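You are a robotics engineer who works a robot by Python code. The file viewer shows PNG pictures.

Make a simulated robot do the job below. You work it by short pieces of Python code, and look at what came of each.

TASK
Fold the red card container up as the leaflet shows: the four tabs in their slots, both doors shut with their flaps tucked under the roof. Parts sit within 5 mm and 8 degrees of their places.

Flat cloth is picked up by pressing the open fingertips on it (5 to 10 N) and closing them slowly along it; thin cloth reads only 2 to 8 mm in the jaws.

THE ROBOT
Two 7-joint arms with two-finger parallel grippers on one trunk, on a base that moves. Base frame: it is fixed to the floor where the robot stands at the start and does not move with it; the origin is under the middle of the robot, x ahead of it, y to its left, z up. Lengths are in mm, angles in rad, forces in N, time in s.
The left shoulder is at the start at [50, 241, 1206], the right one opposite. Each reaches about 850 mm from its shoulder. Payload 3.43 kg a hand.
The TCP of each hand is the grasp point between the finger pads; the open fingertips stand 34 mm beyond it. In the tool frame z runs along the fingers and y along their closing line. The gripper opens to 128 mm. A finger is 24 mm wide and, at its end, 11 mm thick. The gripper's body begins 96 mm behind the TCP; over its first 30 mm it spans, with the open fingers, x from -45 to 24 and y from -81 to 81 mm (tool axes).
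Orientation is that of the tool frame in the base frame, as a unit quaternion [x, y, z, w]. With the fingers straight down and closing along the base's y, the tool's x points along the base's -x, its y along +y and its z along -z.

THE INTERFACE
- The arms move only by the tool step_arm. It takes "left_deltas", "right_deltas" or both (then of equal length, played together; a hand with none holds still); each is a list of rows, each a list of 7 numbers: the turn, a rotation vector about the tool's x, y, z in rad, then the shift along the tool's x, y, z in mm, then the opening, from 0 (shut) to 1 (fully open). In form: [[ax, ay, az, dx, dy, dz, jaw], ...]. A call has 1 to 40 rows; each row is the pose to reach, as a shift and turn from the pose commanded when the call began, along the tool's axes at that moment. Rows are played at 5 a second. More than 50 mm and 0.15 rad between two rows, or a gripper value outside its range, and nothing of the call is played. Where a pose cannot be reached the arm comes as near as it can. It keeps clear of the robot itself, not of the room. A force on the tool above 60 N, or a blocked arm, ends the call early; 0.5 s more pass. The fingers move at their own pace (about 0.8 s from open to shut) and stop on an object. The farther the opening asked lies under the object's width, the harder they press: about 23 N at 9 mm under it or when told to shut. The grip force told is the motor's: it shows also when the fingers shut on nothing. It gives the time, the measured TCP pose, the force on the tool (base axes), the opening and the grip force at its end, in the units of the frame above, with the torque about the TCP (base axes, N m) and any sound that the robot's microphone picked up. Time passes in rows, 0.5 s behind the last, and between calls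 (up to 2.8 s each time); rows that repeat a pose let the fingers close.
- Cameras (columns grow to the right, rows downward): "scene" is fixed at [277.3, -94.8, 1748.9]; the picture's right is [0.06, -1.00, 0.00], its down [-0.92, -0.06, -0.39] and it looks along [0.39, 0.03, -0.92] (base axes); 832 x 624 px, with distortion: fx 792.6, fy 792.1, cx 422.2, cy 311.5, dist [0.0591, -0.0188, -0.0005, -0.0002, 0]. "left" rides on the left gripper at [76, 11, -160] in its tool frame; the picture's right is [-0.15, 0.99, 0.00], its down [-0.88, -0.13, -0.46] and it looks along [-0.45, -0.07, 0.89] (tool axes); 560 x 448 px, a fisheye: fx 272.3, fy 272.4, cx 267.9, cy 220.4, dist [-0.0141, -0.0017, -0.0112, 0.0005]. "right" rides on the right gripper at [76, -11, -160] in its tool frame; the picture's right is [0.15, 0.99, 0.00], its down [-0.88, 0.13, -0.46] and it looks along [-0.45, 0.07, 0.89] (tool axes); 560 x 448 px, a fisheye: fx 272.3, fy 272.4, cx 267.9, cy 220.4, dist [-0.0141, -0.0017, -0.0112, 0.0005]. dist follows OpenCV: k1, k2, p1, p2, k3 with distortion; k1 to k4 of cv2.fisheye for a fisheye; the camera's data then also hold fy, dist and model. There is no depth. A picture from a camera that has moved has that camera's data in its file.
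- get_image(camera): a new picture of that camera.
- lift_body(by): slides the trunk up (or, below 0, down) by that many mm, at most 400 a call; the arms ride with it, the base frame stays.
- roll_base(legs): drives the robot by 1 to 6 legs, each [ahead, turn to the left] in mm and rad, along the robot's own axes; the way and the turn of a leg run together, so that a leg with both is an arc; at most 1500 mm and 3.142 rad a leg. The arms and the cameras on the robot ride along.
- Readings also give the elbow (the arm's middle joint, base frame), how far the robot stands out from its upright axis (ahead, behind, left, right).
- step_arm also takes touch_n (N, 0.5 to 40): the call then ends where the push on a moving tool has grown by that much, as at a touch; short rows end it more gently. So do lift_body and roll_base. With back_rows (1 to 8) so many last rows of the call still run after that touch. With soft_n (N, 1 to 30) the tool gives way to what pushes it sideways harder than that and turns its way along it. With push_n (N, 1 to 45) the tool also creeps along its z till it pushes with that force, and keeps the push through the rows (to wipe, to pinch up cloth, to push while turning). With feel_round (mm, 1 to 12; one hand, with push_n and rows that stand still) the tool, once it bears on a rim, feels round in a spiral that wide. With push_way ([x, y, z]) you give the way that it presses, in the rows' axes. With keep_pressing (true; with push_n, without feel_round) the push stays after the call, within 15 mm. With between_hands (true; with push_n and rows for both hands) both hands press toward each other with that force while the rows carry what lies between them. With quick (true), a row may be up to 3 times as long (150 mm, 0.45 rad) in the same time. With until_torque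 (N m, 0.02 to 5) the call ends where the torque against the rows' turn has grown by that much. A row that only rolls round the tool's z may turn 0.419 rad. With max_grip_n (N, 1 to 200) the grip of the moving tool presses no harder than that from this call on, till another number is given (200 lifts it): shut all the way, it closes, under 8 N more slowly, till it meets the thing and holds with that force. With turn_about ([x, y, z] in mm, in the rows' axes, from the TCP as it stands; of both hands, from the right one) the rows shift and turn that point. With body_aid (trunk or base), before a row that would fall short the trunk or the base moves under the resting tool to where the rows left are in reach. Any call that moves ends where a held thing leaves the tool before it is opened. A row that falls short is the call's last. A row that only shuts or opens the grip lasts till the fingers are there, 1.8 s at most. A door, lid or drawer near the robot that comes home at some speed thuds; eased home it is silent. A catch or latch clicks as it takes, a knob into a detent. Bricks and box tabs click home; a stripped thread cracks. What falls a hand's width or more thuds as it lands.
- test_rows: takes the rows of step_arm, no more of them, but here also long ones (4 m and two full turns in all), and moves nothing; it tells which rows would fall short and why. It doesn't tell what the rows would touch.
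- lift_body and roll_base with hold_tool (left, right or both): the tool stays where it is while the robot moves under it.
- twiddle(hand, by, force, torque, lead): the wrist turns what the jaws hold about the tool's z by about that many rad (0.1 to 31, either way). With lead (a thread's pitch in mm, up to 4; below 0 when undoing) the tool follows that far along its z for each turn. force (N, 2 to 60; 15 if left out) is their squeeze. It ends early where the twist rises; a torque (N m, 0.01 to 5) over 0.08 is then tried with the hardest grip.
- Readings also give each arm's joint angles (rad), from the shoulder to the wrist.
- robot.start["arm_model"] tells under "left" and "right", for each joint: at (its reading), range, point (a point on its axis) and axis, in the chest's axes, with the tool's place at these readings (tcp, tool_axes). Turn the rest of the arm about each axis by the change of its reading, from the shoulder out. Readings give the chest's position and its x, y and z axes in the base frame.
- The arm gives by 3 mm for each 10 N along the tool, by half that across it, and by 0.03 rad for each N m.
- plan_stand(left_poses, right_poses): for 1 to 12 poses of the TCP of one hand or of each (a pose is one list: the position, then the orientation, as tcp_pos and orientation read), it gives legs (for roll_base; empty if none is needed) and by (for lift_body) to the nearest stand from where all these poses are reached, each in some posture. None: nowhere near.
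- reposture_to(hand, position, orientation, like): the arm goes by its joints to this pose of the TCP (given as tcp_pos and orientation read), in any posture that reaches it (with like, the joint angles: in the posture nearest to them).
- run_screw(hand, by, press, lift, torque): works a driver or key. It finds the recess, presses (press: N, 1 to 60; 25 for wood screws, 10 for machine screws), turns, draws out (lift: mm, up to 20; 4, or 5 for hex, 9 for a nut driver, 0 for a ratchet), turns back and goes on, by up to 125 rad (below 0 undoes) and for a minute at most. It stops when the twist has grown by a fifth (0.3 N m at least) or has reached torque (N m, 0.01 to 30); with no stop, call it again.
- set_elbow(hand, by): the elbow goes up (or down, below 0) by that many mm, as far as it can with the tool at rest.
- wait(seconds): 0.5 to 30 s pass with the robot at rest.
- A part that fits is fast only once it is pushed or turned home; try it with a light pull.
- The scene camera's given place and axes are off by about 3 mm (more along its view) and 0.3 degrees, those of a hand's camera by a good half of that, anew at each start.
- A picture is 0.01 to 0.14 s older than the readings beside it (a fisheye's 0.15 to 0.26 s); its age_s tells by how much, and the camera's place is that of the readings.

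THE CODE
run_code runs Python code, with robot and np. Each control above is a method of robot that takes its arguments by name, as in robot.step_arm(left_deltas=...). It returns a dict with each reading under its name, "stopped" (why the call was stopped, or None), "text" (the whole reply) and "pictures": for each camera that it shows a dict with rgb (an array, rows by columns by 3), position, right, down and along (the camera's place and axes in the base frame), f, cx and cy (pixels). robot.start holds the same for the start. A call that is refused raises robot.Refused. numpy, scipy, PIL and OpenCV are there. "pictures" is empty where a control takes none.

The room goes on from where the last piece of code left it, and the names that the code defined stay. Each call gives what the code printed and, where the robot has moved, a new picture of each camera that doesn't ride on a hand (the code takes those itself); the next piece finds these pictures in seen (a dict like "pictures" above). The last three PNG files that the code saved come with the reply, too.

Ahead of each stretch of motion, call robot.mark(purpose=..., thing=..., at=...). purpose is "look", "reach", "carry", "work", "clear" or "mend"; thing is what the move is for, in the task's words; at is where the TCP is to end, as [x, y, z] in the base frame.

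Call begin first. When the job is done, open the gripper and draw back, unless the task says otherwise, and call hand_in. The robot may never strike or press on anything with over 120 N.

Request:
begin()

```text
The code runs in /workdir/runs/start0.
time_s: 0.0
left_tcp_pos: [421.0, 128.6, 1053.0]
left_orientation: [-0.001, 1.0, 0.0, -0.001]
left_contact_force: [0.3, 0.3, 0.5]
left_wrist_torque: [0.02, -0.01, -0.01]
left_gripper_width: 128.0
left_grip_force: 0.0
left_joint angles: [1.66, 0.613, -1.41, 1.859, -1.44, 1.751, -1.876]
left_elbow: [314.5, 403.2, 1235.4]
right_tcp_pos: [393.8, -197.3, 1115.3]
right_orientation: [0.001, 1.0, 0.001, 0.0]
right_contact_force: [-1.2, -0.7, -0.7]
right_wrist_torque: [0.01, 0.01, 0.03]
right_gripper_width: 128.0
right_grip_force: 0.2
right_joint angles: [1.777, 0.824, -1.333, 1.951, -1.286, 1.871, -1.951]
right_elbow: [270.9, -453.8, 1256.3]
trunk travel left (down, up): [-377.0, 24.0]
robot x, y, heading: [2.3, -0.6, 0.002]
stands out: [466.0, 280.0, 465.0, 520.0]
chest position: [0.4, 0.3, 1206.9]
chest axes: [[1.0, 0.0, 0.0], [0.0, 1.0, 0.0], [0.0, 0.0, 1.0]]
at 0 s; pictures: scene
```

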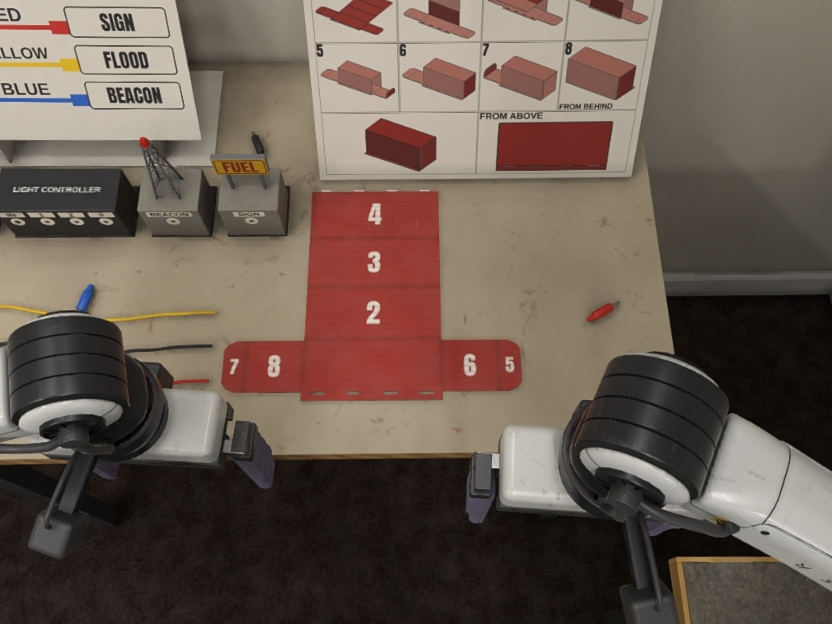

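```python
from PIL import Image
import cv2, json
print({k:(v if k not in('pictures','arm_model','text') else '...') for k,v in robot.start.items()})
print(robot.start['arm_model'])
P={}
for c in ['scene','left','right']:
    r=robot.get_image(camera=c)
    p=r['pictures'][c]; P[c]=p
    print(c,{k:v for k,v in p.items() if k!='rgb'})
    Image.fromarray(p['rgb']).save(f'{c}0.png')
```

```text
{'stopped': None, 'text': '...', 'time_s': 0.0, 'left_tcp_pos': [421.0, 128.6, 1053.0], 'left_orientation': [-0.001, 1.0, 0.0, -0.001], 'left_contact_force': [0.3, 0.3, 0.5], 'left_wrist_torque': [0.02, -0.01, -0.01], 'left_gripper_width': 128.0, 'left_grip_force': 0.0, 'left_joint angles': [1.66, 0.613, -1.41, 1.859, -1.44, 1.751, -1.876], 'left_elbow': [314.5, 403.2, 1235.4], 'right_tcp_pos': [393.8, -197.3, 1115.3], 'right_orientation': [0.001, 1.0, 0.001, 0.0], 'right_contact_force': [-1.2, -0.7, -0.7], 'right_wrist_torque': [0.01, 0.01, 0.03], 'right_gripper_width': 128.0, 'right_grip_force': 0.2, 'right_joint angles': [1.777, 0.824, -1.333, 1.951, -1.286, 1.871, -1.951], 'right_elbow': [270.9, -453.8, 1256.3], 'trunk travel left (down, up)': [-377.0, 24.0], 'robot x, y, heading': [2.3, -0.6, 0.002], 'stands out': [466.0, 280.0, 465.0, 520.0], 'chest position': [0.4, 0.3, 1206.9], 'chest axes': [[1.0, 0.0, 0.0], [0.0, 1.0, 0.0], [0.0, 0.0, 1.0]], 'pictures': '...', 'arm_model': '...'}
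{'left': {'at': [1.65928, 0.61331, -1.4111, 1.85947, -1.43937, 1.75091, -1.87658], 'range': [[-1.15192, 2.96706], [-0.40143, 2.56563], [-2.56563, 2.56563], [0.03491, 2.51327], [-2.86234, 2.86234], [-2.00713, 2.00713], [-3.00197, 3.00197]], 'point': [[50.0, 176.7, 0.0], [50.0, 241.1, 0.0], [125.8, 294.7, 6.7], [313.6, 403.4, 26.6], [360.8, 319.8, 46.4], [421.4, 128.5, 83.0], [421.5, 128.5, 28.0]], 'axis': [[0.0, -1.0, 0.0], [-0.0884, 0.0, 0.9961], [-0.8146, -0.5755, -0.0723], [0.1785, -0.1301, -0.9753], [-0.2971, 0.9378, -0.1795], [0.9533, 0.302, -0.0001], [-0.0001, 0.0004, 1.0]], 'slides': [False, False, False, False, False, False, False], 'tcp': [421.5, 128.4, -153.0], 'tool_axes': [[-1.0, -0.0011, -0.0001], [-0.0011, 1.0, -0.0004], [0.0001, -0.0004, -1.0]]}, 'right': {'at': [1.77692, 0.8238, -1.33378, 1.95058, -1.28561, 1.87152, -1.95163], 'range': [[-1.15192, 2.96706], [-0.40143, 2.56563], [-2.56563, 2.56563], [0.03491, 2.51327], [-2.86234, 2.86234], [-2.00713, 2.00713], [-3.00197, 3.00197]], 'point': [[50.0, -176.8, 0.0], [50.0, -241.2, 0.0], [111.9, -309.4, 12.9], [269.2, -455.4, 50.6], [320.6, -379.1, 84.6], [393.5, -198.5, 145.2], [393.5, -198.4, 90.2]], 'axis': [[0.0, -1.0, 0.0], [0.2047, 0.0, -0.9788], [0.6651, -0.7337, 0.1391], [-0.3675, -0.1595, 0.9162], [0.3571, 0.8855, 0.2974], [-0.9274, 0.374, 0.0001], [0.0003, 0.0012, -1.0]], 'slides': [False, False, False, False, False, False, False], 'tcp': [393.6, -198.2, -90.8], 'tool_axes': [[-1.0, 0.0024, -0.0003], [0.0024, 1.0, 0.0012], [0.0003, 0.0012, -1.0]]}}
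scene {'position': array([ 277.3,  -94.8, 1748.9]), 'right': array([ 0.0646, -0.9979,  0.    ]), 'down': array([-0.9178, -0.0594, -0.3927]), 'along': array([ 0.3918,  0.0254, -0.9197]), 'f': 792.6, 'cx': 422.2, 'cy': 311.5, 'fy': 792.1, 'dist': array([ 0.0591, -0.0188, -0.0005, -0.0002,  0.    ]), 'model': 'radial', 'age_s': 0.104}
left {'position': array([ 345.7,  139.9, 1213.6]), 'right': array([ 0.1456,  0.9894, -0.0011]), 'down': array([ 0.8807, -0.129 ,  0.4557]), 'along': array([ 0.4507, -0.0673, -0.8902]), 'f': 272.3, 'cx': 267.9, 'cy': 220.4, 'fy': 272.4, 'dist': array([-0.0141, -0.0017, -0.0112,  0.0005]), 'model': 'fisheye', 'age_s': 0.228}
right {'position': array([ 316.4, -210. , 1274.9]), 'right': array([-0.1447,  0.9895,  0.001 ]), 'down': array([0.8805, 0.1284, 0.4565]), 'along': array([ 0.4515,  0.067 , -0.8898]), 'f': 272.3, 'cx': 267.9, 'cy': 220.4, 'fy': 272.4, 'dist': array([-0.0141, -0.0017, -0.0112,  0.0005]), 'model': 'fisheye', 'age_s': 0.189}
at 0 s; pictures: scene0.png, left0.png, right0.png
```

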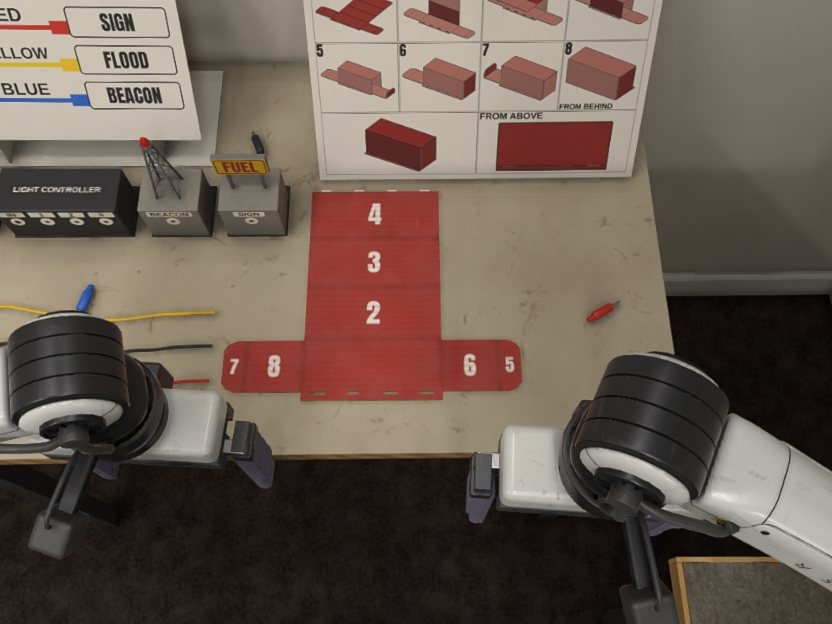

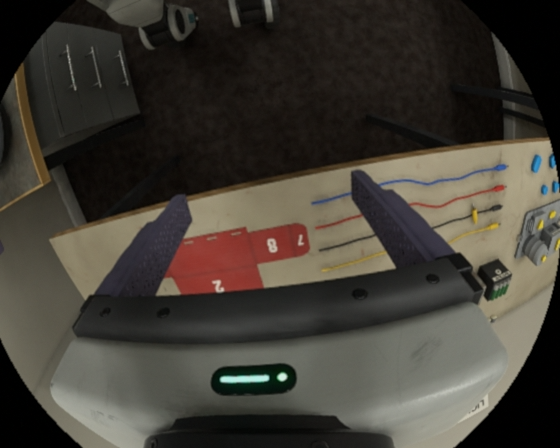

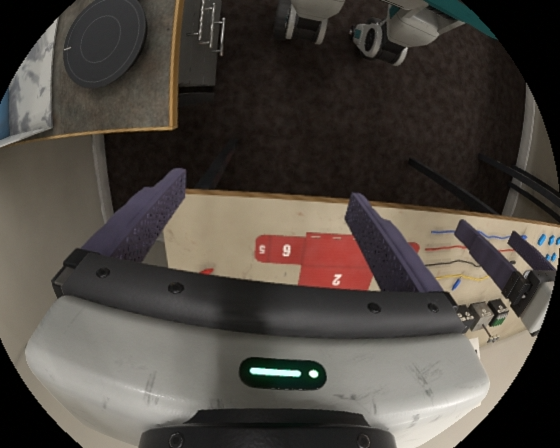

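```python
def crop(p,box,s,name):
    im=Image.fromarray(p['rgb'] if isinstance(p,dict) else p).crop(box)
    im=im.resize((int(im.width*s),int(im.height*s)),Image.BICUBIC); im.save(name); return im
crop(P['scene'],(295,0,675,190),4,'a.png')
crop(P['scene'],(210,175,540,415),4,'b.png')
crop(P['left'],(130,180,370,320),5,'c.png')
```

```text
at 0 s; pictures: a.png, b.png, c.png
```

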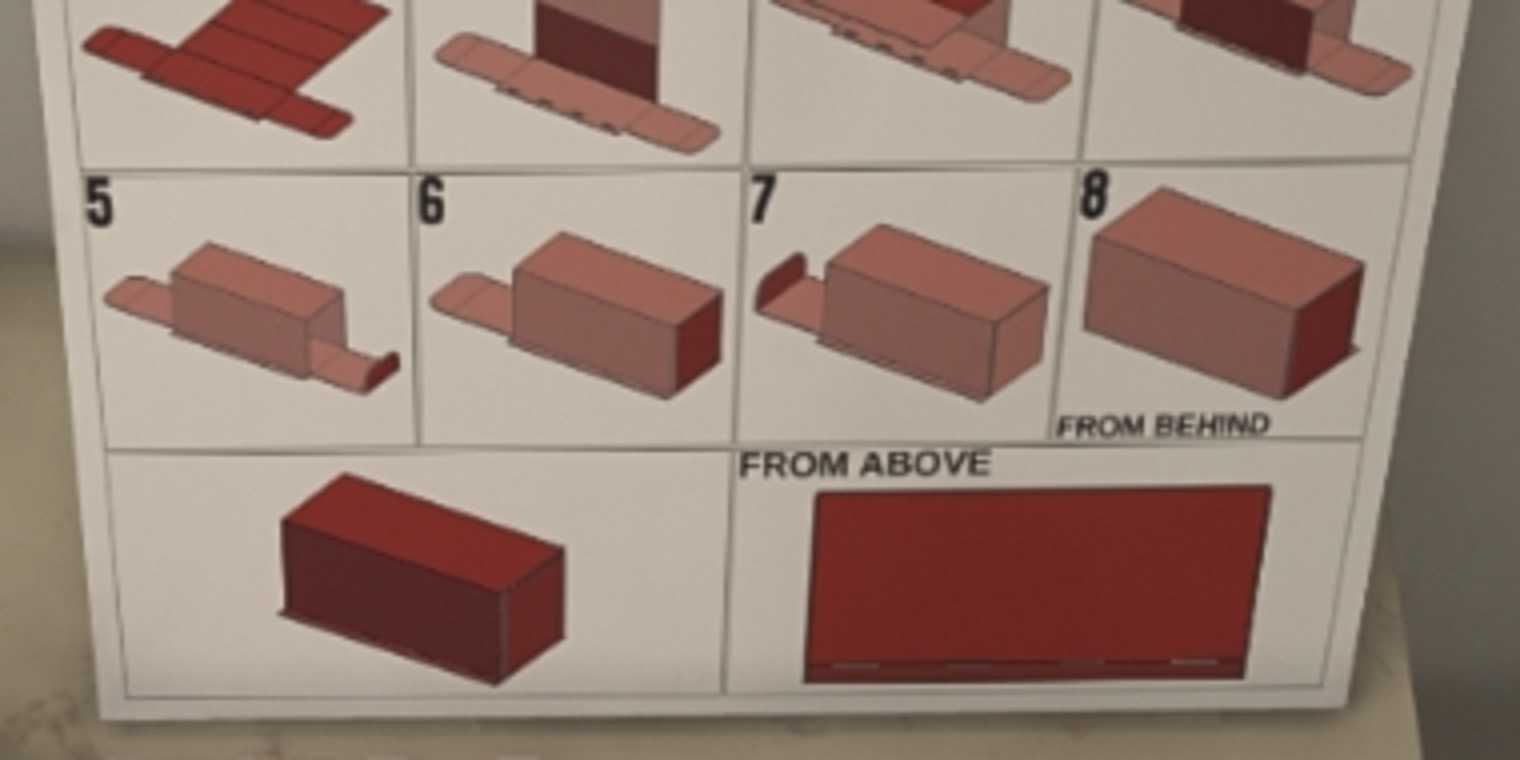

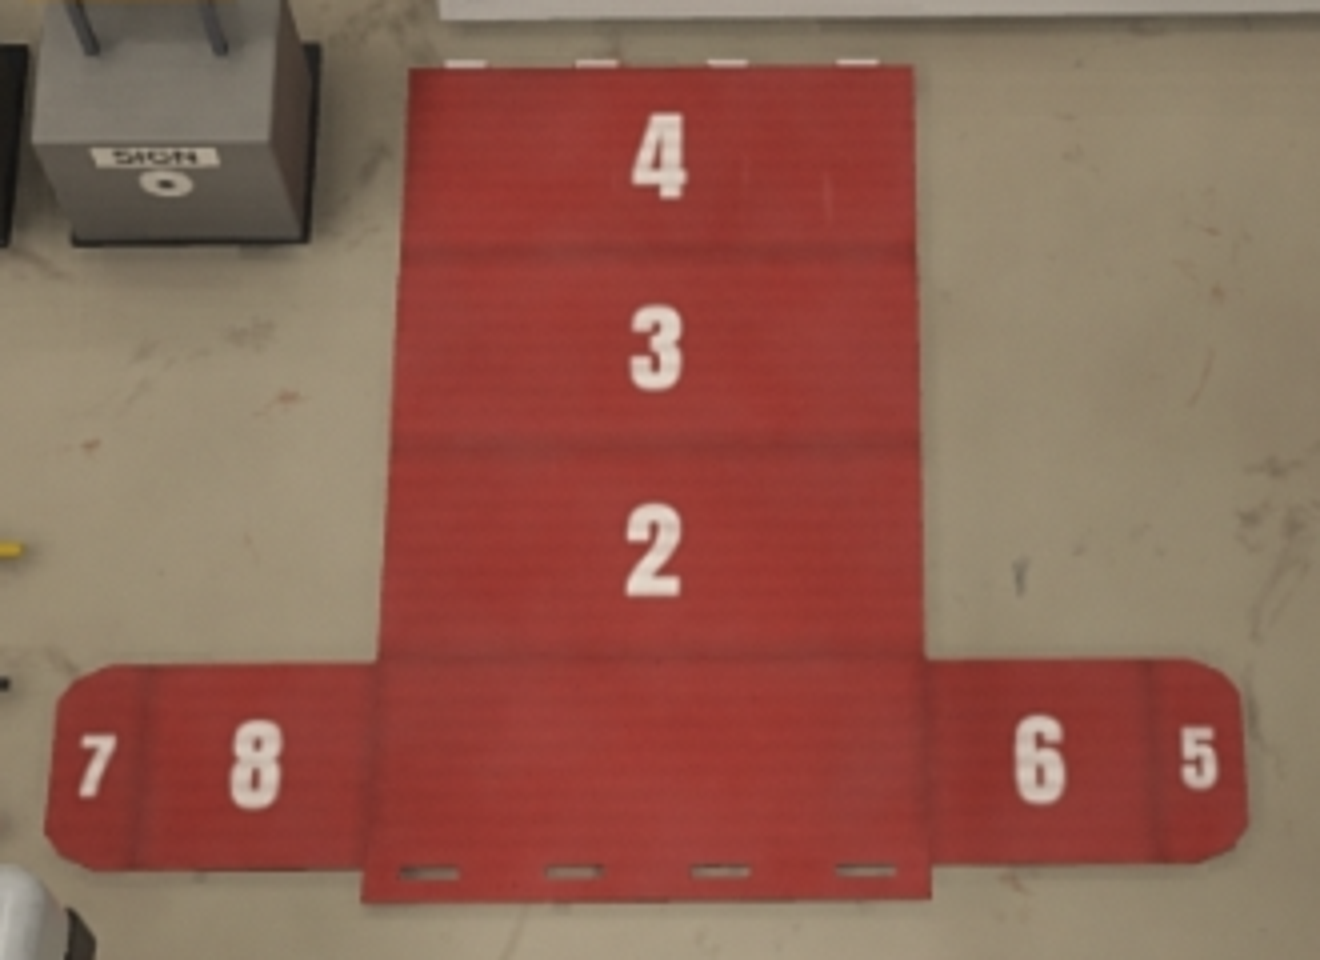

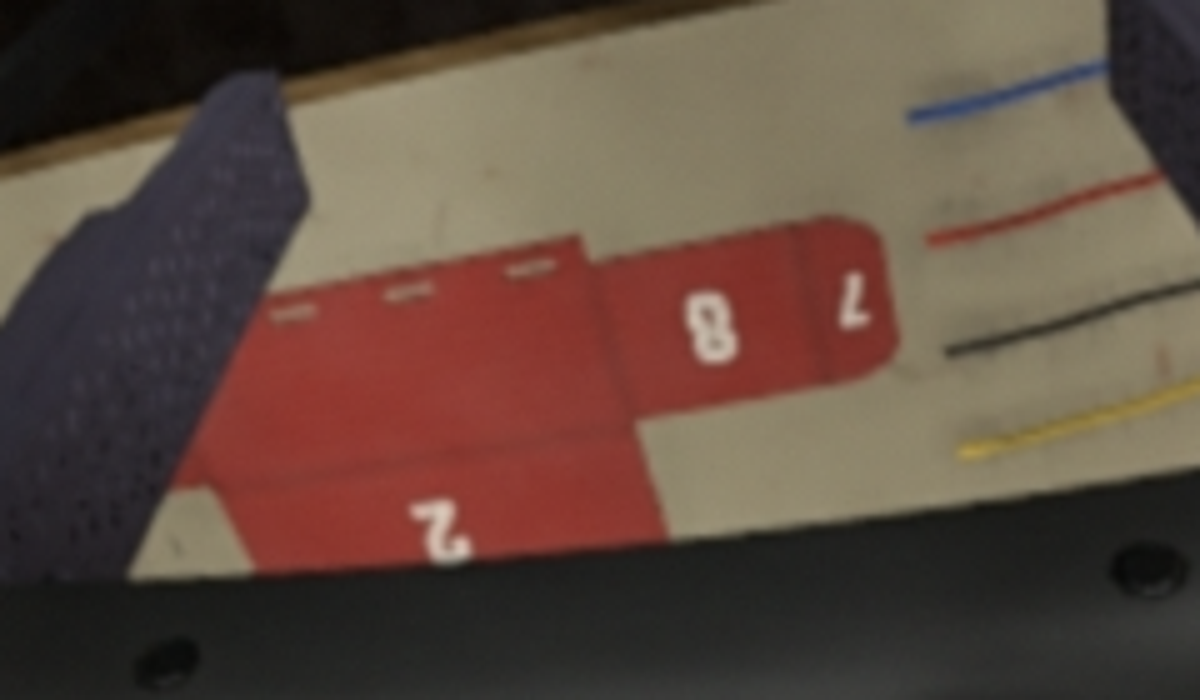

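```python
from scipy.spatial.transform import Rotation as Rot
def Kof(p): return np.array([[p['f'],0,p['cx']],[0,p['fy'],p['cy']],[0,0,1.]])
def Rof(p):
    R=np.array([p['right'],p['down'],p['along']],float); u,s,vt=np.linalg.svd(R); return u@vt
def ray(p,uv):
    uv=np.array(uv,float).reshape(1,1,2)
    if p['model']=='fisheye': n=cv2.fisheye.undistortPoints(uv,Kof(p),np.array(p['dist'],float))
    else: n=cv2.undistortPoints(uv,Kof(p),np.array(p['dist'],float))
    d=Rof(p).T@np.array([n[0,0,0],n[0,0,1],1.]); return np.array(p['position'],float),d/np.linalg.norm(d)
def proj(p,X):
    X=np.array(X,float).reshape(-1,3); C=(X-p['position'])@Rof(p).T
    if p['model']=='fisheye':
        r=np.hypot(C[:,0],C[:,1]); th=np.arctan2(r,C[:,2]); k=p['dist']
        td=th*(1+k[0]*th**2+k[1]*th**4+k[2]*th**6+k[3]*th**8)
        return np.c_[p['f']*td*C[:,0]/r+p['cx'],p['fy']*td*C[:,1]/r+p['cy']]
    uv,_=cv2.projectPoints(C,np.zeros(3),np.zeros(3),Kof(p),np.array(p['dist'],float)); return uv.reshape(-1,2)
def onz(p,uv,z):
    o,d=ray(p,uv); return o+d*(z-o[2])/d[2]
def onplane(p,uv,ax,v):
    o,d=ray(p,uv); return o+d*(v-o[ax])/d[ax]
def tri(obs):
    A=np.zeros((3,3));b=np.zeros(3);rs=[]
    for p,uv in obs:
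        o,d=ray(p,uv);M=np.eye(3)-np.outer(d,d);A+=M;b+=M@o;rs.append((o,M))
    X=np.linalg.solve(A,b); return X,[round(float(np.linalg.norm(M@(X-o))),1) for o,M in rs]
np.set_printoptions(precision=1,suppress=True)
S=lambda x,y:(210+x/4-.5,175+y/4-.5)
L=lambda x,y:(130+x/5-.5,180+y/5-.5)
for a,b in [((361,904),(581,233)),((378,661),(636,421)),((428,873),(531,267)),((574,872),(409,291)),((720,871),(293,313)),((926,659),(210,487)),((256,764),(711,327)),((97,765),(851,300))]:
    print(tri([(P['scene'],S(*a)),(P['left'],L(*b))]))
crop(P['right'],(240,215,440,305),6,'c.png')
```

```text
(array([547. ,  72.1, 822.7]), [1.8, 1.8])
(array([625.7,  77. , 821.3]), [1.5, 1.5])
(array([558.1,  53.1, 821.5]), [1.5, 1.5])
(array([562. ,   9. , 820.1]), [1.8, 1.8])
(array([565.5, -35.4, 819.2]), [1.9, 1.9])
(array([638.5, -94.3, 819.6]), [1.7, 1.7])
(array([588. , 109.3, 825.1]), [1.3, 1.3])
(array([583.8, 157.1, 826.8]), [1.0, 1.0])
at 0 s; pictures: c.png
```

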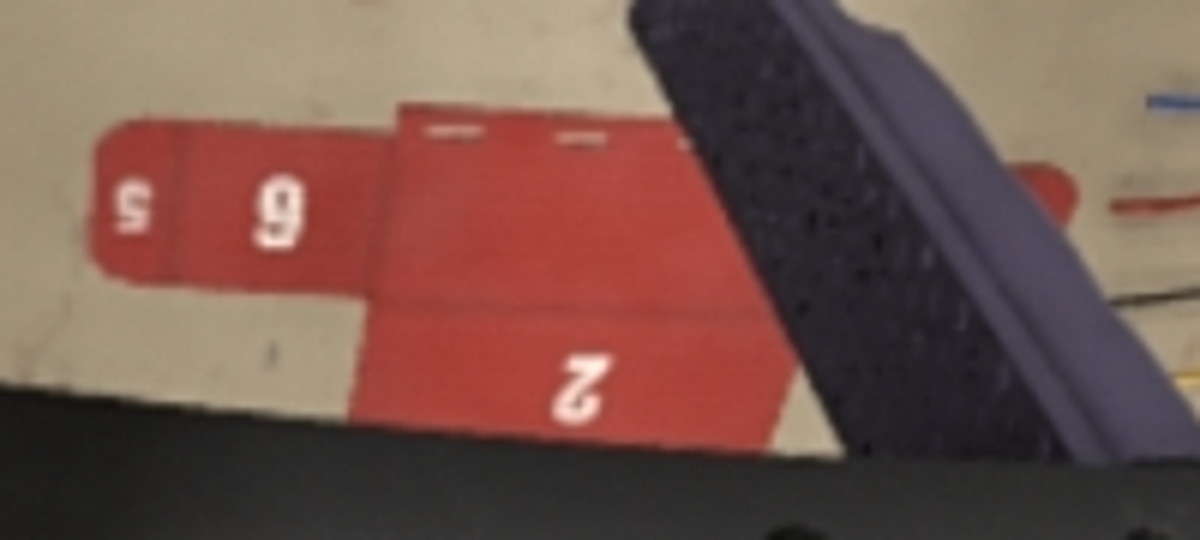

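```python
R_=lambda x,y:(240+x/6-.5,215+y/6-.5)
for a,b in [((932,899),(399,102)),((926,659),(368,298)),((866,870),(454,132)),((720,871),(580,138)),((1039,760),(280,212)),((1198,758),(133,206))]:
    print(tri([(P['scene'],S(*a)),(P['right'],R_(*b))]))
print(tri([(P['left'],L(210,487)),(P['right'],R_(368,298))]))
print(tri([(P['left'],L(293,313)),(P['right'],R_(580,138))]))
print(tri([(P['left'],L(928,240)),(P['right'],R_(1112,207))]))
print(tri([(P['left'],L(908,118)),(P['right'],R_(1148,102))]))
for n,a in dict(fl=(361,904),fr=(932,899),h1l=(378,661),h1r=(926,659),h2l=(390,446),h2r=(921,443),h3l=(400,254),h3r=(917,251),el=(409,68),er=(914,65),t1=(445,62),t1b=(486,62),t4=(837,60),t4b=(879,60),
    s1=(399,873),s1b=(458,873),s4=(837,870),s4b=(896,870),dRn=(932,864),dRn2=(1158,863),dRf2=(1149,659),tipR=(1245,760),dLn=(363,871),dLn2=(134,872),dLf2=(150,664),tipL=(51,765)).items():
    print(n,onz(P['scene'],S(*a),820))
for n,a in dict(edge1=(280,459),edge2=(470,457),lf1=(320,180),lf2=(632,177),re=(672,350),sign=(287,236),sign2=(228,236),wire=(215,313),wire2=(211,346),wire3=(209,381),plug=(588,320),plug2=(619,303)).items():
    print(n,onz(P['scene'],a,819))
```

```text
(array([ 556.5, -101.2,  827.4]), [0.0, 0.0])
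(array([634.2, -95. , 826.4]), [0.2, 0.2])
(array([564.5, -81. , 827.7]), [0.3, 0.3])
(array([563. , -36.9, 823.4]), [0.7, 0.7])
(array([ 602.8, -131.5,  827.4]), [0.2, 0.2])
(array([ 605.6, -179.8,  830.1]), [0.3, 0.3])
(array([639. , -93.2, 820.3]), [0.6, 0.6])
(array([567.2, -35.1, 818.3]), [0.7, 0.7])
(array([565.9, 185.3, 825.1]), [0.6, 0.6])
(array([521.9, 182.1, 823.5]), [0.8, 0.8])
fl [546.2  71.5 820. ]
fr [ 558.8 -101.3  820. ]
h1l [625.   76.2 820. ]
h1r [636.8 -95.2 820. ]
h2l [699.2  81.5 820. ]
h2r [711.4 -89.4 820. ]
h3l [769.1  86.6 820. ]
h3r [781.4 -84.1 820. ]
el [840.3  92.  820. ]
er [852.8 -79.1 820. ]
t1 [843.5  80.1 820. ]
t1b [844.5  66.2 820. ]
t4 [853.1 -52.8 820. ]
t4b [854.  -67.1 820. ]
s1 [556.6  61.2 820. ]
s1b [557.8  43.3 820. ]
s4 [566.1 -71.9 820. ]
s4b [567.2 -89.8 820. ]
dRn [ 569.9 -100.7  820. ]
dRn2 [ 574.7 -169.5  820. ]
dRf2 [ 641.3 -165.   820. ]
tipR [ 609.7 -195.5  820. ]
dLn [556.6  72.2 820. ]
dLn2 [551.9 141.5 820. ]
dLf2 [619.5 147.  820. ]
tipL [584.4 172.2 820. ]
edge1 [474.   85.8 819. ]
edge2 [ 490.6 -137.5  819. ]
lf1 [859.9  83.1 819. ]
lf2 [ 891.6 -342.4  819. ]
re [ 641.5 -382.4  819. ]
sign [770.6 116.9 819. ]
sign2 [765.4 194.5 819. ]
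wire [654.4 193.2 819. ]
wire2 [609.7 190.7 819. ]
wire3 [564.2 185.3 819. ]
plug [ 675.3 -279.5  819. ]
plug2 [ 701.5 -319.2  819. ]
at 0 s; pictures: none, as the robot has not moved
```

```python
crop(P['scene'],(0,290,300,570),4,'a.png')
crop(P['scene'],(290,370,460,410),8,'b.png')
im=P['right']['rgb'].astype(float)/255
crop((im**0.6*255).astype(np.uint8),(40,150,490,340),3,'c.png')
```

```text
at 0 s; pictures: a.png, b.png, c.png
```

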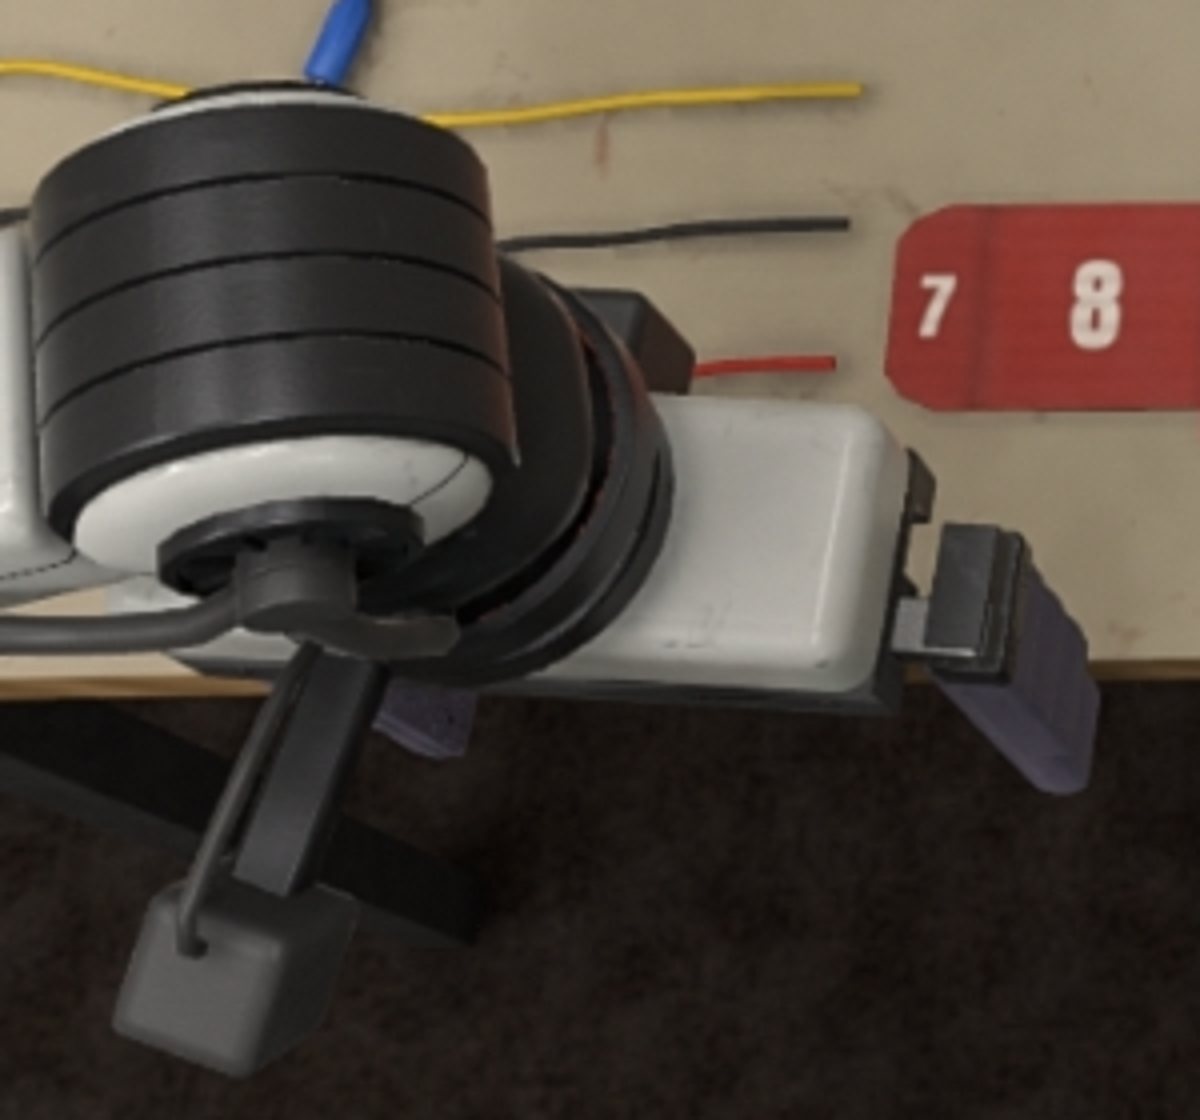

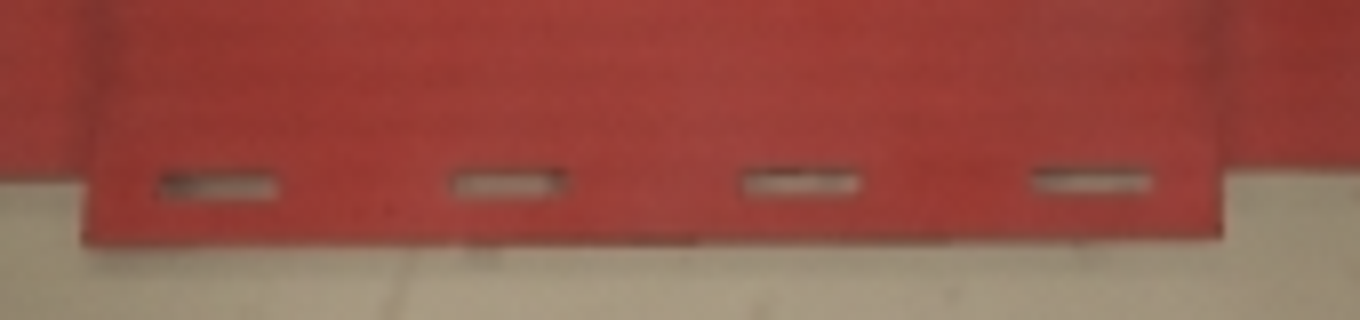

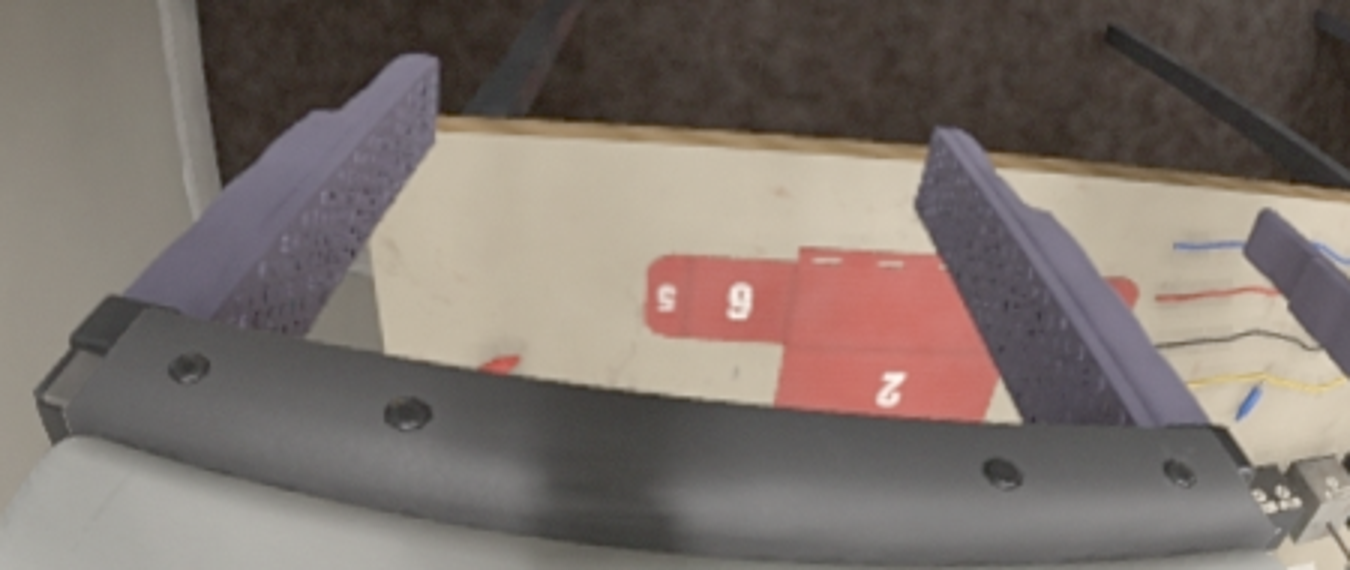

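```python
st=robot.start
def pose(r,h): return np.array(r[h+'_tcp_pos'],float),Rot.from_quat(r[h+'_orientation']).as_matrix()
pr,Rr=pose(st,'right')
def toolpt(p,uv,pp,RR,ax,val):
    o,d=ray(p,uv);o=RR.T@(o-pp);d=RR.T@d;return o+d*(val-o[ax])/d[ax]
C=lambda x,y:(40+x/3-.5,150+y/3-.5)
for q in [(438,58),(420,53),(398,57),(340,110),(308,112),(262,150),(200,220),(128,295),(215,315)]:
    print(q,toolpt(P['right'],C(*q),pr,Rr,0,12))
print(toolpt(P['right'],C(436,130),pr,Rr,0,-12),toolpt(P['right'],C(935,128),pr,Rr,0,12),toolpt(P['right'],C(916,205),pr,Rr,0,-12))
AM=st['arm_model']
def fk(h,q,allp=False):
    m=AM[h];R=np.eye(3);t=np.zeros(3);pts=[];axs=[]
    for i in range(7):
        a=np.array(m['axis'][i]);a=a/np.linalg.norm(a);p=np.array(m['point'][i])
        pts.append(R@p+t);axs.append(R@a)
        Ri=Rot.from_rotvec(a*(q[i]-m['at'][i])).as_matrix();ti=p-Ri@p
        t=R@ti+t;R=R@Ri
    T=R@np.array(m['tcp'])+t;RT=R@np.array(m['tool_axes']).T
    return (T,RT,np.array(pts),np.array(axs)) if allp else (T,RT)
print(fk('right',st['right_joint angles']))
print(fk('right',np.zeros(7),True))
print(fk('left',np.zeros(7),True))
help(robot.test_rows)
print([a for a in dir(robot) if not a.startswith('_')])
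import time
```

```text
(438, 58) [ 12.  -67.8  38.5]
(420, 53) [ 12.  -73.6  41.1]
(398, 57) [ 12.  -78.   35.8]
(340, 110) [ 12.  -78.1  -3.9]
(308, 112) [ 12.  -84.6  -7. ]
(262, 150) [ 12.  -85.3 -27.9]
(200, 220) [ 12.  -83.2 -56.4]
(128, 295) [ 12.  -83.2 -79.5]
(215, 315) [ 12.  -67.4 -79.7]
[-12.  -70.   47.1] [12.  64.6 38.4] [-12.   66.1  40.2]
(array([ 393.7, -198.1,  -90.6]), array([[-1.,  0.,  0.],
       [ 0.,  1.,  0.],
       [-0.,  0., -1.]]))
(array([  50.1, -241.2, -846. ]), array([[-1., -0.,  0.],
       [-0.,  1.,  0.],
       [-0.,  0., -1.]]), array([[  50. , -176.8,    0. ],
       [  50. , -241.2,    0. ],
       [  50. , -241.1,  -93. ],
       [  70. , -241.1, -310. ],
       [  50. , -241.2, -406. ],
       [  50.1, -241.1, -610. ],
       [  50.1, -241.2, -665. ]]), array([[ 0., -1.,  0.],
       [-1.,  0., -0.],
       [ 0.,  0., -1.],
       [ 0., -1., -0.],
       [ 0.,  0., -1.],
       [ 0., -1., -0.],
       [ 0.,  0., -1.]]))
(array([  50.1,  241. , -846. ]), array([[-1., -0.,  0.],
       [-0.,  1., -0.],
       [-0., -0., -1.]]), array([[  50. ,  176.7,    0. ],
       [  50. ,  241.1,    0. ],
       [  50. ,  241.1,  -93.1],
       [  70. ,  241.1, -310.1],
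       [  50.1,  241.1, -406. ],
       [  50.1,  241.1, -610. ],
       [  50.1,  241. , -665. ]]), array([[ 0., -1.,  0.],
       [ 1.,  0.,  0.],
       [-0.,  0.,  1.],
       [ 0., -1.,  0.],
       [-0.,  0.,  1.],
       [ 0., -1.,  0.],
       [-0.,  0.,  1.]]))
Help on function call in module __main__:

call(**given)

['Refused', 'start']
at 0 s; pictures: none, as the robot has not moved
```

```python
for c in ['left','right']:
    im=P[c]['rgb'].astype(float)/255
    crop((im**0.45*255).astype(np.uint8),(0,0,560,260),2.5,c+'_b.png')
print('cab corner',tri([(P['scene'],(671,558)),(P['right'],(177,127))]), tri([(P['left'],(50,181)),(P['right'],(177,127))]))
print('wheel',onz(P['right'],(320,42),80),onz(P['right'],(398,64),80),onz(P['left'],(268,24),80))
print('legs',onz(P['right'],(230,152),0),onz(P['right'],(408,160),0),onz(P['left'],(367,117),0),onz(P['left'],(178,160),0))
pl,Rl=pose(st,'left')
print(proj(P['scene'],P['left']['position']))
for uv in [(29,545),(60,558),(89,516),(37,512),(66,525)]:
    print(toolpt(P['scene'],uv,pl,Rl,2,-165),toolpt(P['scene'],uv,pl,Rl,2,-180))
```

```text
cab corner (array([ 408.4, -395.2,  707.3]), [3.5, 3.5]) (array([ 404.3, -378.2,  751.5]), [1.2, 1.2])
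wheel [ 52.  -24.7  80. ] [ 49.5 348.3  80. ] [ 53.4 182.   80. ]
legs [ 625.8 -346.6    0. ] [504.  563.3   0. ] [501.  573.2   0. ] [ 580.7 -326.3    0. ]
[[ 70.5 515.5]]
[  95.6   30.9 -165. ] [  97.    23.7 -180. ]
[ 102.4    9.5 -165. ] [ 103.7    2.9 -180. ]
[  75.9   -2.4 -165. ] [  77.8   -8.6 -180. ]
[  75.1   31.3 -165. ] [  77.1   24.1 -180. ]
[  82.2   10.8 -165. ] [  84.     4.2 -180. ]
at 0 s; pictures: left_b.png, right_b.png
```

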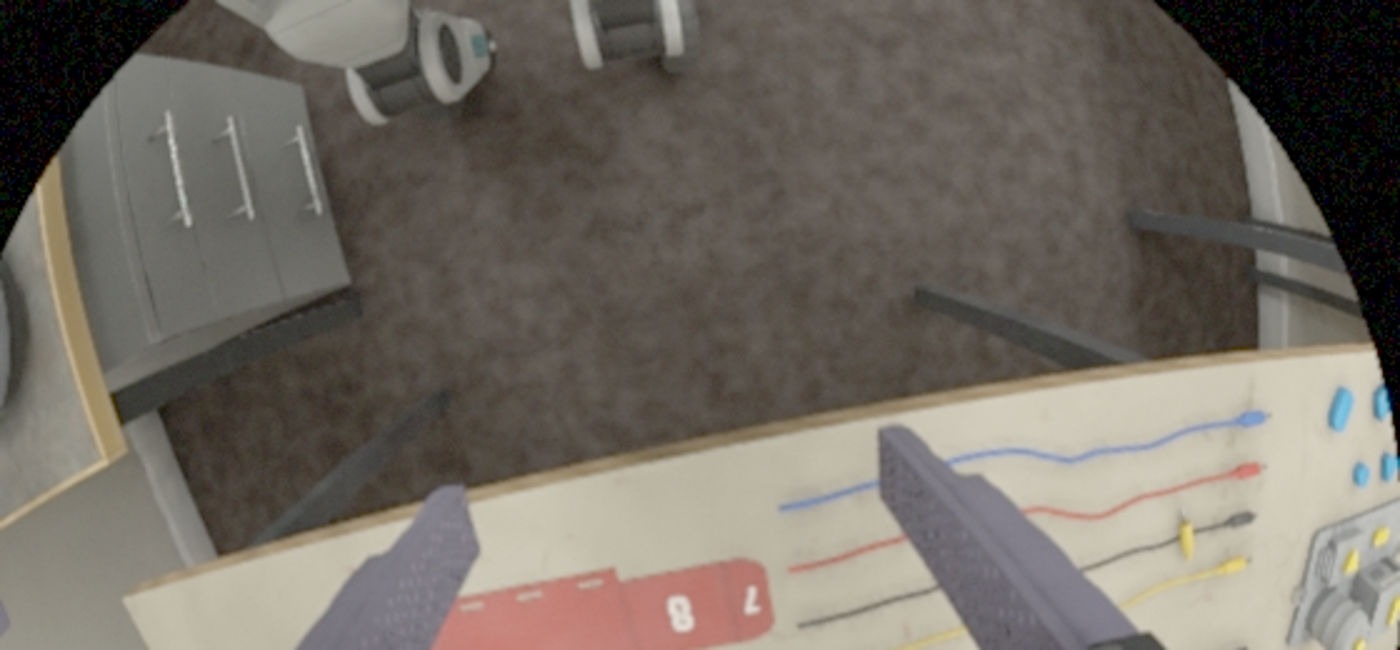

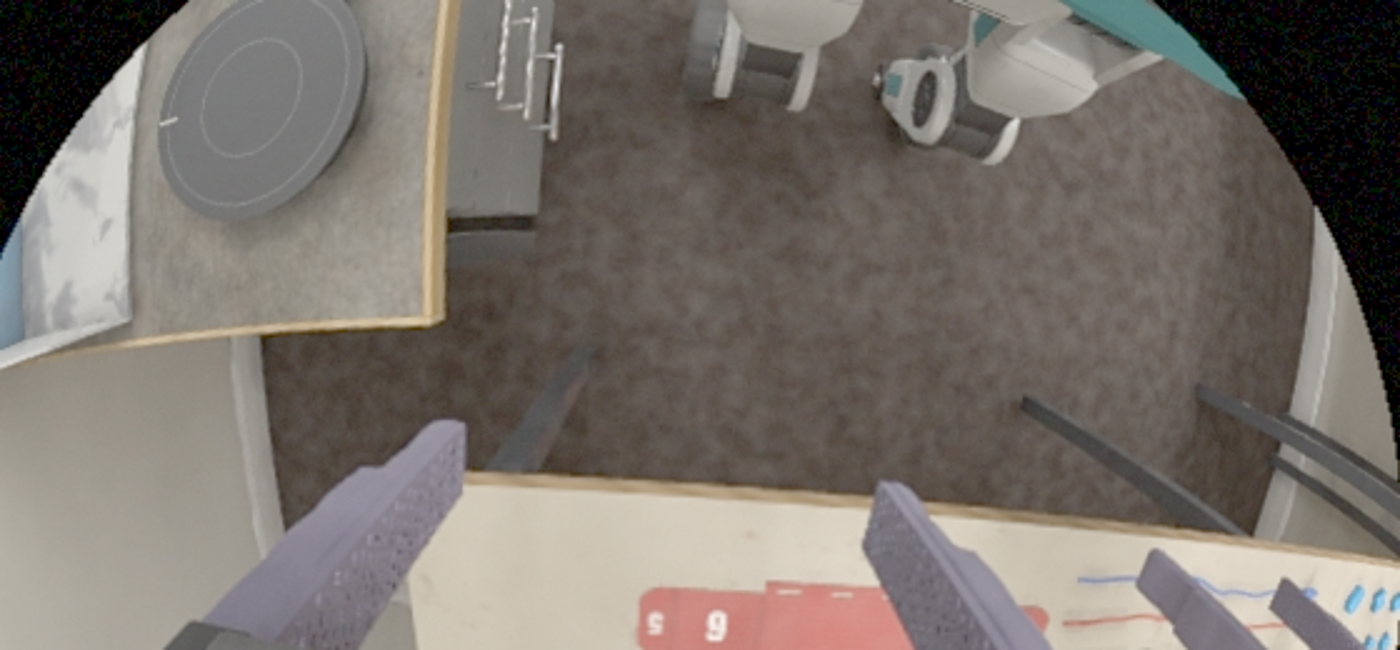

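```python
psi=np.radians(4.1); O=np.array([629.8,-9.8,823.])
RC=Rot.from_euler('z',psi).as_matrix()
def W(p): return O+RC@np.array(p,float)
def Cf(X): return RC.T@(np.array(X,float)-O)
def frame(z,x):
    z=np.array(z,float);z/=np.linalg.norm(z);x=np.array(x,float);x=x-z*(x@z);x/=np.linalg.norm(x)
    return np.c_[x,np.cross(z,x),z]
rad=np.radians
def ik(h,T,R,q0,chest,it=200):
    q=np.array(q0,float);lo,hi=np.array(AM[h]['range']).T;mid=(lo+hi)/2
    for _ in range(it):
        t,r,pts,axs=fk(h,q,True)
        e=np.r_[(T-chest-t)/300,Rot.from_matrix(R@r.T).as_rotvec()]
        J=np.array([np.r_[np.cross(a,t-p)/300,a] for a,p in zip(axs,pts)]).T
        Jp=J.T@np.linalg.inv(J@J.T+1e-4*np.eye(6))
        g=-((q-mid)/((hi-lo)/2))**5
        dq=Jp@e+0.05*(np.eye(7)-Jp@J)@g
        dq*=min(1,0.2/np.abs(dq).max()); q=np.clip(q+dq,lo,hi)
    return q,np.linalg.norm(e)
L2,L3,L4=73.5,70,71
def e_(a): return np.array([np.cos(rad(a)),0,np.sin(rad(a))])
def pinch(t1,t2,t3,tilt=10,g=18,vv=-98):
    al=t1+t2+t3;p=L2*e_(t1)+L3*e_(t1+t2)+g*e_(al)+[0,vv,0]
    return W(p),RC@frame(np.array([0,np.cos(rad(tilt)),0])+e_(al)*np.sin(rad(tilt)),-e_(al))
np.set_printoptions(precision=2,suppress=True,linewidth=160)
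for bx in [150,200,240]:
    ch=np.array([bx,0,1206.]);print('bx',bx)
    q=np.array(st['right_joint angles']);q[6]=2.0
    seq=[(W([120,-98,34]),RC@frame([0,0,-1],[0,-1,0])),(W([115,-100,70]),RC@frame([0,1,-1],[0,-1,0])),(W([-30,-100,140]),RC@frame([0,1,-.6],[0,-1,0]))]
    seq+=[pinch(*a) for a in [(90,0,0),(90,30,15),(90,45,45),(90,55,75),(90,70,100),(90,90,90)]]
    for T,R in seq:
        q,e=ik('right',T,R,q,ch);print(q,round(e,3),fk('right',q,True)[2][3]+ch)
    q,e=ik('left',W([-42,82,33]),RC@frame([0,-1,-1],[0,-1,0]),st['left_joint angles'],ch);print('L',q,e,fk('left',q,True)[2][3]+ch)
```

```text
bx 150
[ 1.39  0.11 -1.63  0.72 -1.63  1.38  2.12] 0.0 [ 505.21 -254.13 1149.66]
[ 1.23  0.4  -1.33  0.74 -1.07  1.28  1.64] 0.0 [ 477.69 -344.53 1112.71]
[ 1.08  0.95 -1.28  1.64 -0.87  1.02  1.81] 0.0 [ 375.04 -482.42 1118.46]
[ 0.78  0.7  -1.07  1.15 -0.25  1.33  1.23] 0.0 [ 381.38 -427.69 1036.26]
[ 0.72  0.75 -1.04  1.25 -0.35  1.4   0.47] 0.0 [ 366.05 -438.96 1033.34]
[ 0.72  0.78 -1.06  1.3  -0.46  1.38 -0.29] 0.0 [ 361.27 -447.19 1038.52]
[ 0.69  0.82 -1.05  1.38 -0.56  1.29 -0.94] 0.0 [ 350.49 -456.75 1040.53]
[ 0.56  0.83 -0.91  1.45 -0.69  1.18 -1.58] 0.0 [ 326.88 -459.75 1025.37]
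[ 0.47  0.79 -0.83  1.41 -0.75  1.18 -1.78] 0.0 [ 316.44 -450.24 1007.93]
L [ 0.92  0.85 -1.32  1.79 -1.47  0.8  -0.84] 5.16294855827496e-07 [ 378.16  460.45 1076.86]
bx 200
[ 1.4   0.28 -1.66  1.12 -1.66  1.38  2.36] 0.0 [ 548.72 -307.92 1153.02]
[ 1.18  0.6  -1.36  1.14 -1.09  1.15  1.8 ] 0.0 [ 498.13 -400.49 1108.28]
[ 1.02  1.08 -1.28  1.86 -0.89  0.92  1.86] 0.0 [ 393.16 -504.85 1125.48]
[ 0.67  0.83 -1.05  1.41 -0.23  1.23  1.19] 0.0 [ 394.39 -459.12 1038.21]
[ 0.58  0.86 -0.98  1.48 -0.36  1.31  0.45] 0.0 [ 377.24 -465.63 1033.  ]
[ 0.57  0.89 -0.97  1.52 -0.49  1.3  -0.28] 0.0 [ 371.15 -471.11 1035.84]
[ 0.52  0.92 -0.94  1.59 -0.6   1.21 -0.92] 0.0 [ 360.   -478.17 1037.97]
[ 0.37  0.92 -0.8   1.65 -0.73  1.11 -1.57] 0.0 [ 335.37 -478.18 1024.22]
[ 0.28  0.86 -0.72  1.61 -0.79  1.12 -1.77] 0.0 [ 323.42 -467.54 1006.33]
L [ 0.86  0.94 -1.34  1.98 -1.6   0.75 -0.71] 1.1075146551783607e-06 [ 403.84  479.48 1079.34]
bx 240
[ 1.39  0.37 -1.66  1.35 -1.7   1.38  2.5 ] 0.0 [ 580.68 -335.95 1151.03]
[ 1.14  0.72 -1.37  1.38 -1.13  1.07  1.9 ] 0.0 [ 515.53 -430.87 1107.75]
[ 0.97  1.17 -1.27  2.01 -0.92  0.86  1.88] 0.0 [ 407.41 -519.19 1132.33]
[ 0.58  0.93 -1.05  1.57 -0.21  1.16  1.14] 0.0 [ 407.43 -479.42 1044.9 ]
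[ 0.48  0.95 -0.96  1.64 -0.36  1.24  0.42] 0.0 [ 388.99 -483.57 1038.82]
[ 0.44  0.97 -0.92  1.68 -0.51  1.24 -0.3 ] 0.0 [ 381.4  -487.16 1039.75]
[ 0.38  0.99 -0.87  1.74 -0.62  1.15 -0.93] 0.0 [ 369.61 -492.55 1041.76]
[ 0.21  0.98 -0.72  1.79 -0.75  1.06 -1.58] 0.0 [ 343.93 -490.7  1028.99]
[ 0.12  0.91 -0.64  1.74 -0.82  1.08 -1.77] 0.0 [ 330.42 -478.87 1010.12]
L [ 0.79  1.   -1.34  2.11 -1.72  0.71 -0.61] 2.017584170925369e-06 [ 423.98  491.78 1080.53]
at 0 s; pictures: none, as the robot has not moved
```

```python
def pics(*cs):
    for c in cs or ('scene','left','right'):
        P[c]=robot.get_image(camera=c)['pictures'][c]
    HIST.append(dict(P)); return P
HIST=[dict(P)]
robot.mark(purpose='reach',thing='red card container',at=[574,-197,1115])
last=robot.roll_base(legs=[[180,0]])
print(last['text'])
pics()
crop(P['left'],(0,0,560,448),2,'a.png');crop(P['right'],(0,0,560,448),2,'b.png')
```

```text
time_s: 1.8
left_tcp_pos: [602.3, 129.2, 1053.4]
left_orientation: [-0.002, 1.0, 0.0, -0.001]
left_contact_force: [0.2, 0.0, 0.9]
left_wrist_torque: [-0.01, -0.01, 0.0]
left_gripper_width: 128.0
left_grip_force: 0.1
left_joint angles: [1.66, 0.613, -1.41, 1.859, -1.44, 1.751, -1.876]
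left_elbow: [492.3, 403.2, 1230.0]
right_tcp_pos: [574.2, -197.2, 1114.9]
right_orientation: [0.0, 1.0, 0.001, 0.0]
right_contact_force: [-0.5, 1.5, -0.8]
right_wrist_torque: [0.0, -0.01, -0.01]
right_gripper_width: 128.0
right_grip_force: 0.0
right_joint angles: [1.777, 0.824, -1.333, 1.951, -1.286, 1.871, -1.951]
right_elbow: [453.5, -454.9, 1254.3]
trunk travel left (down, up): [-377.0, 24.0]
robot x, y, heading: [178.4, -0.8, 0.003]
stands out: [467.0, 280.0, 465.0, 520.0]
chest position: [180.7, -0.9, 1205.8]
chest axes: [[1.0, 0.0017, -0.0004], [-0.0017, 1.0, 0.0], [0.0004, 0.0, 1.0]]
at 2 s; pictures: scene, a.png, b.png
```

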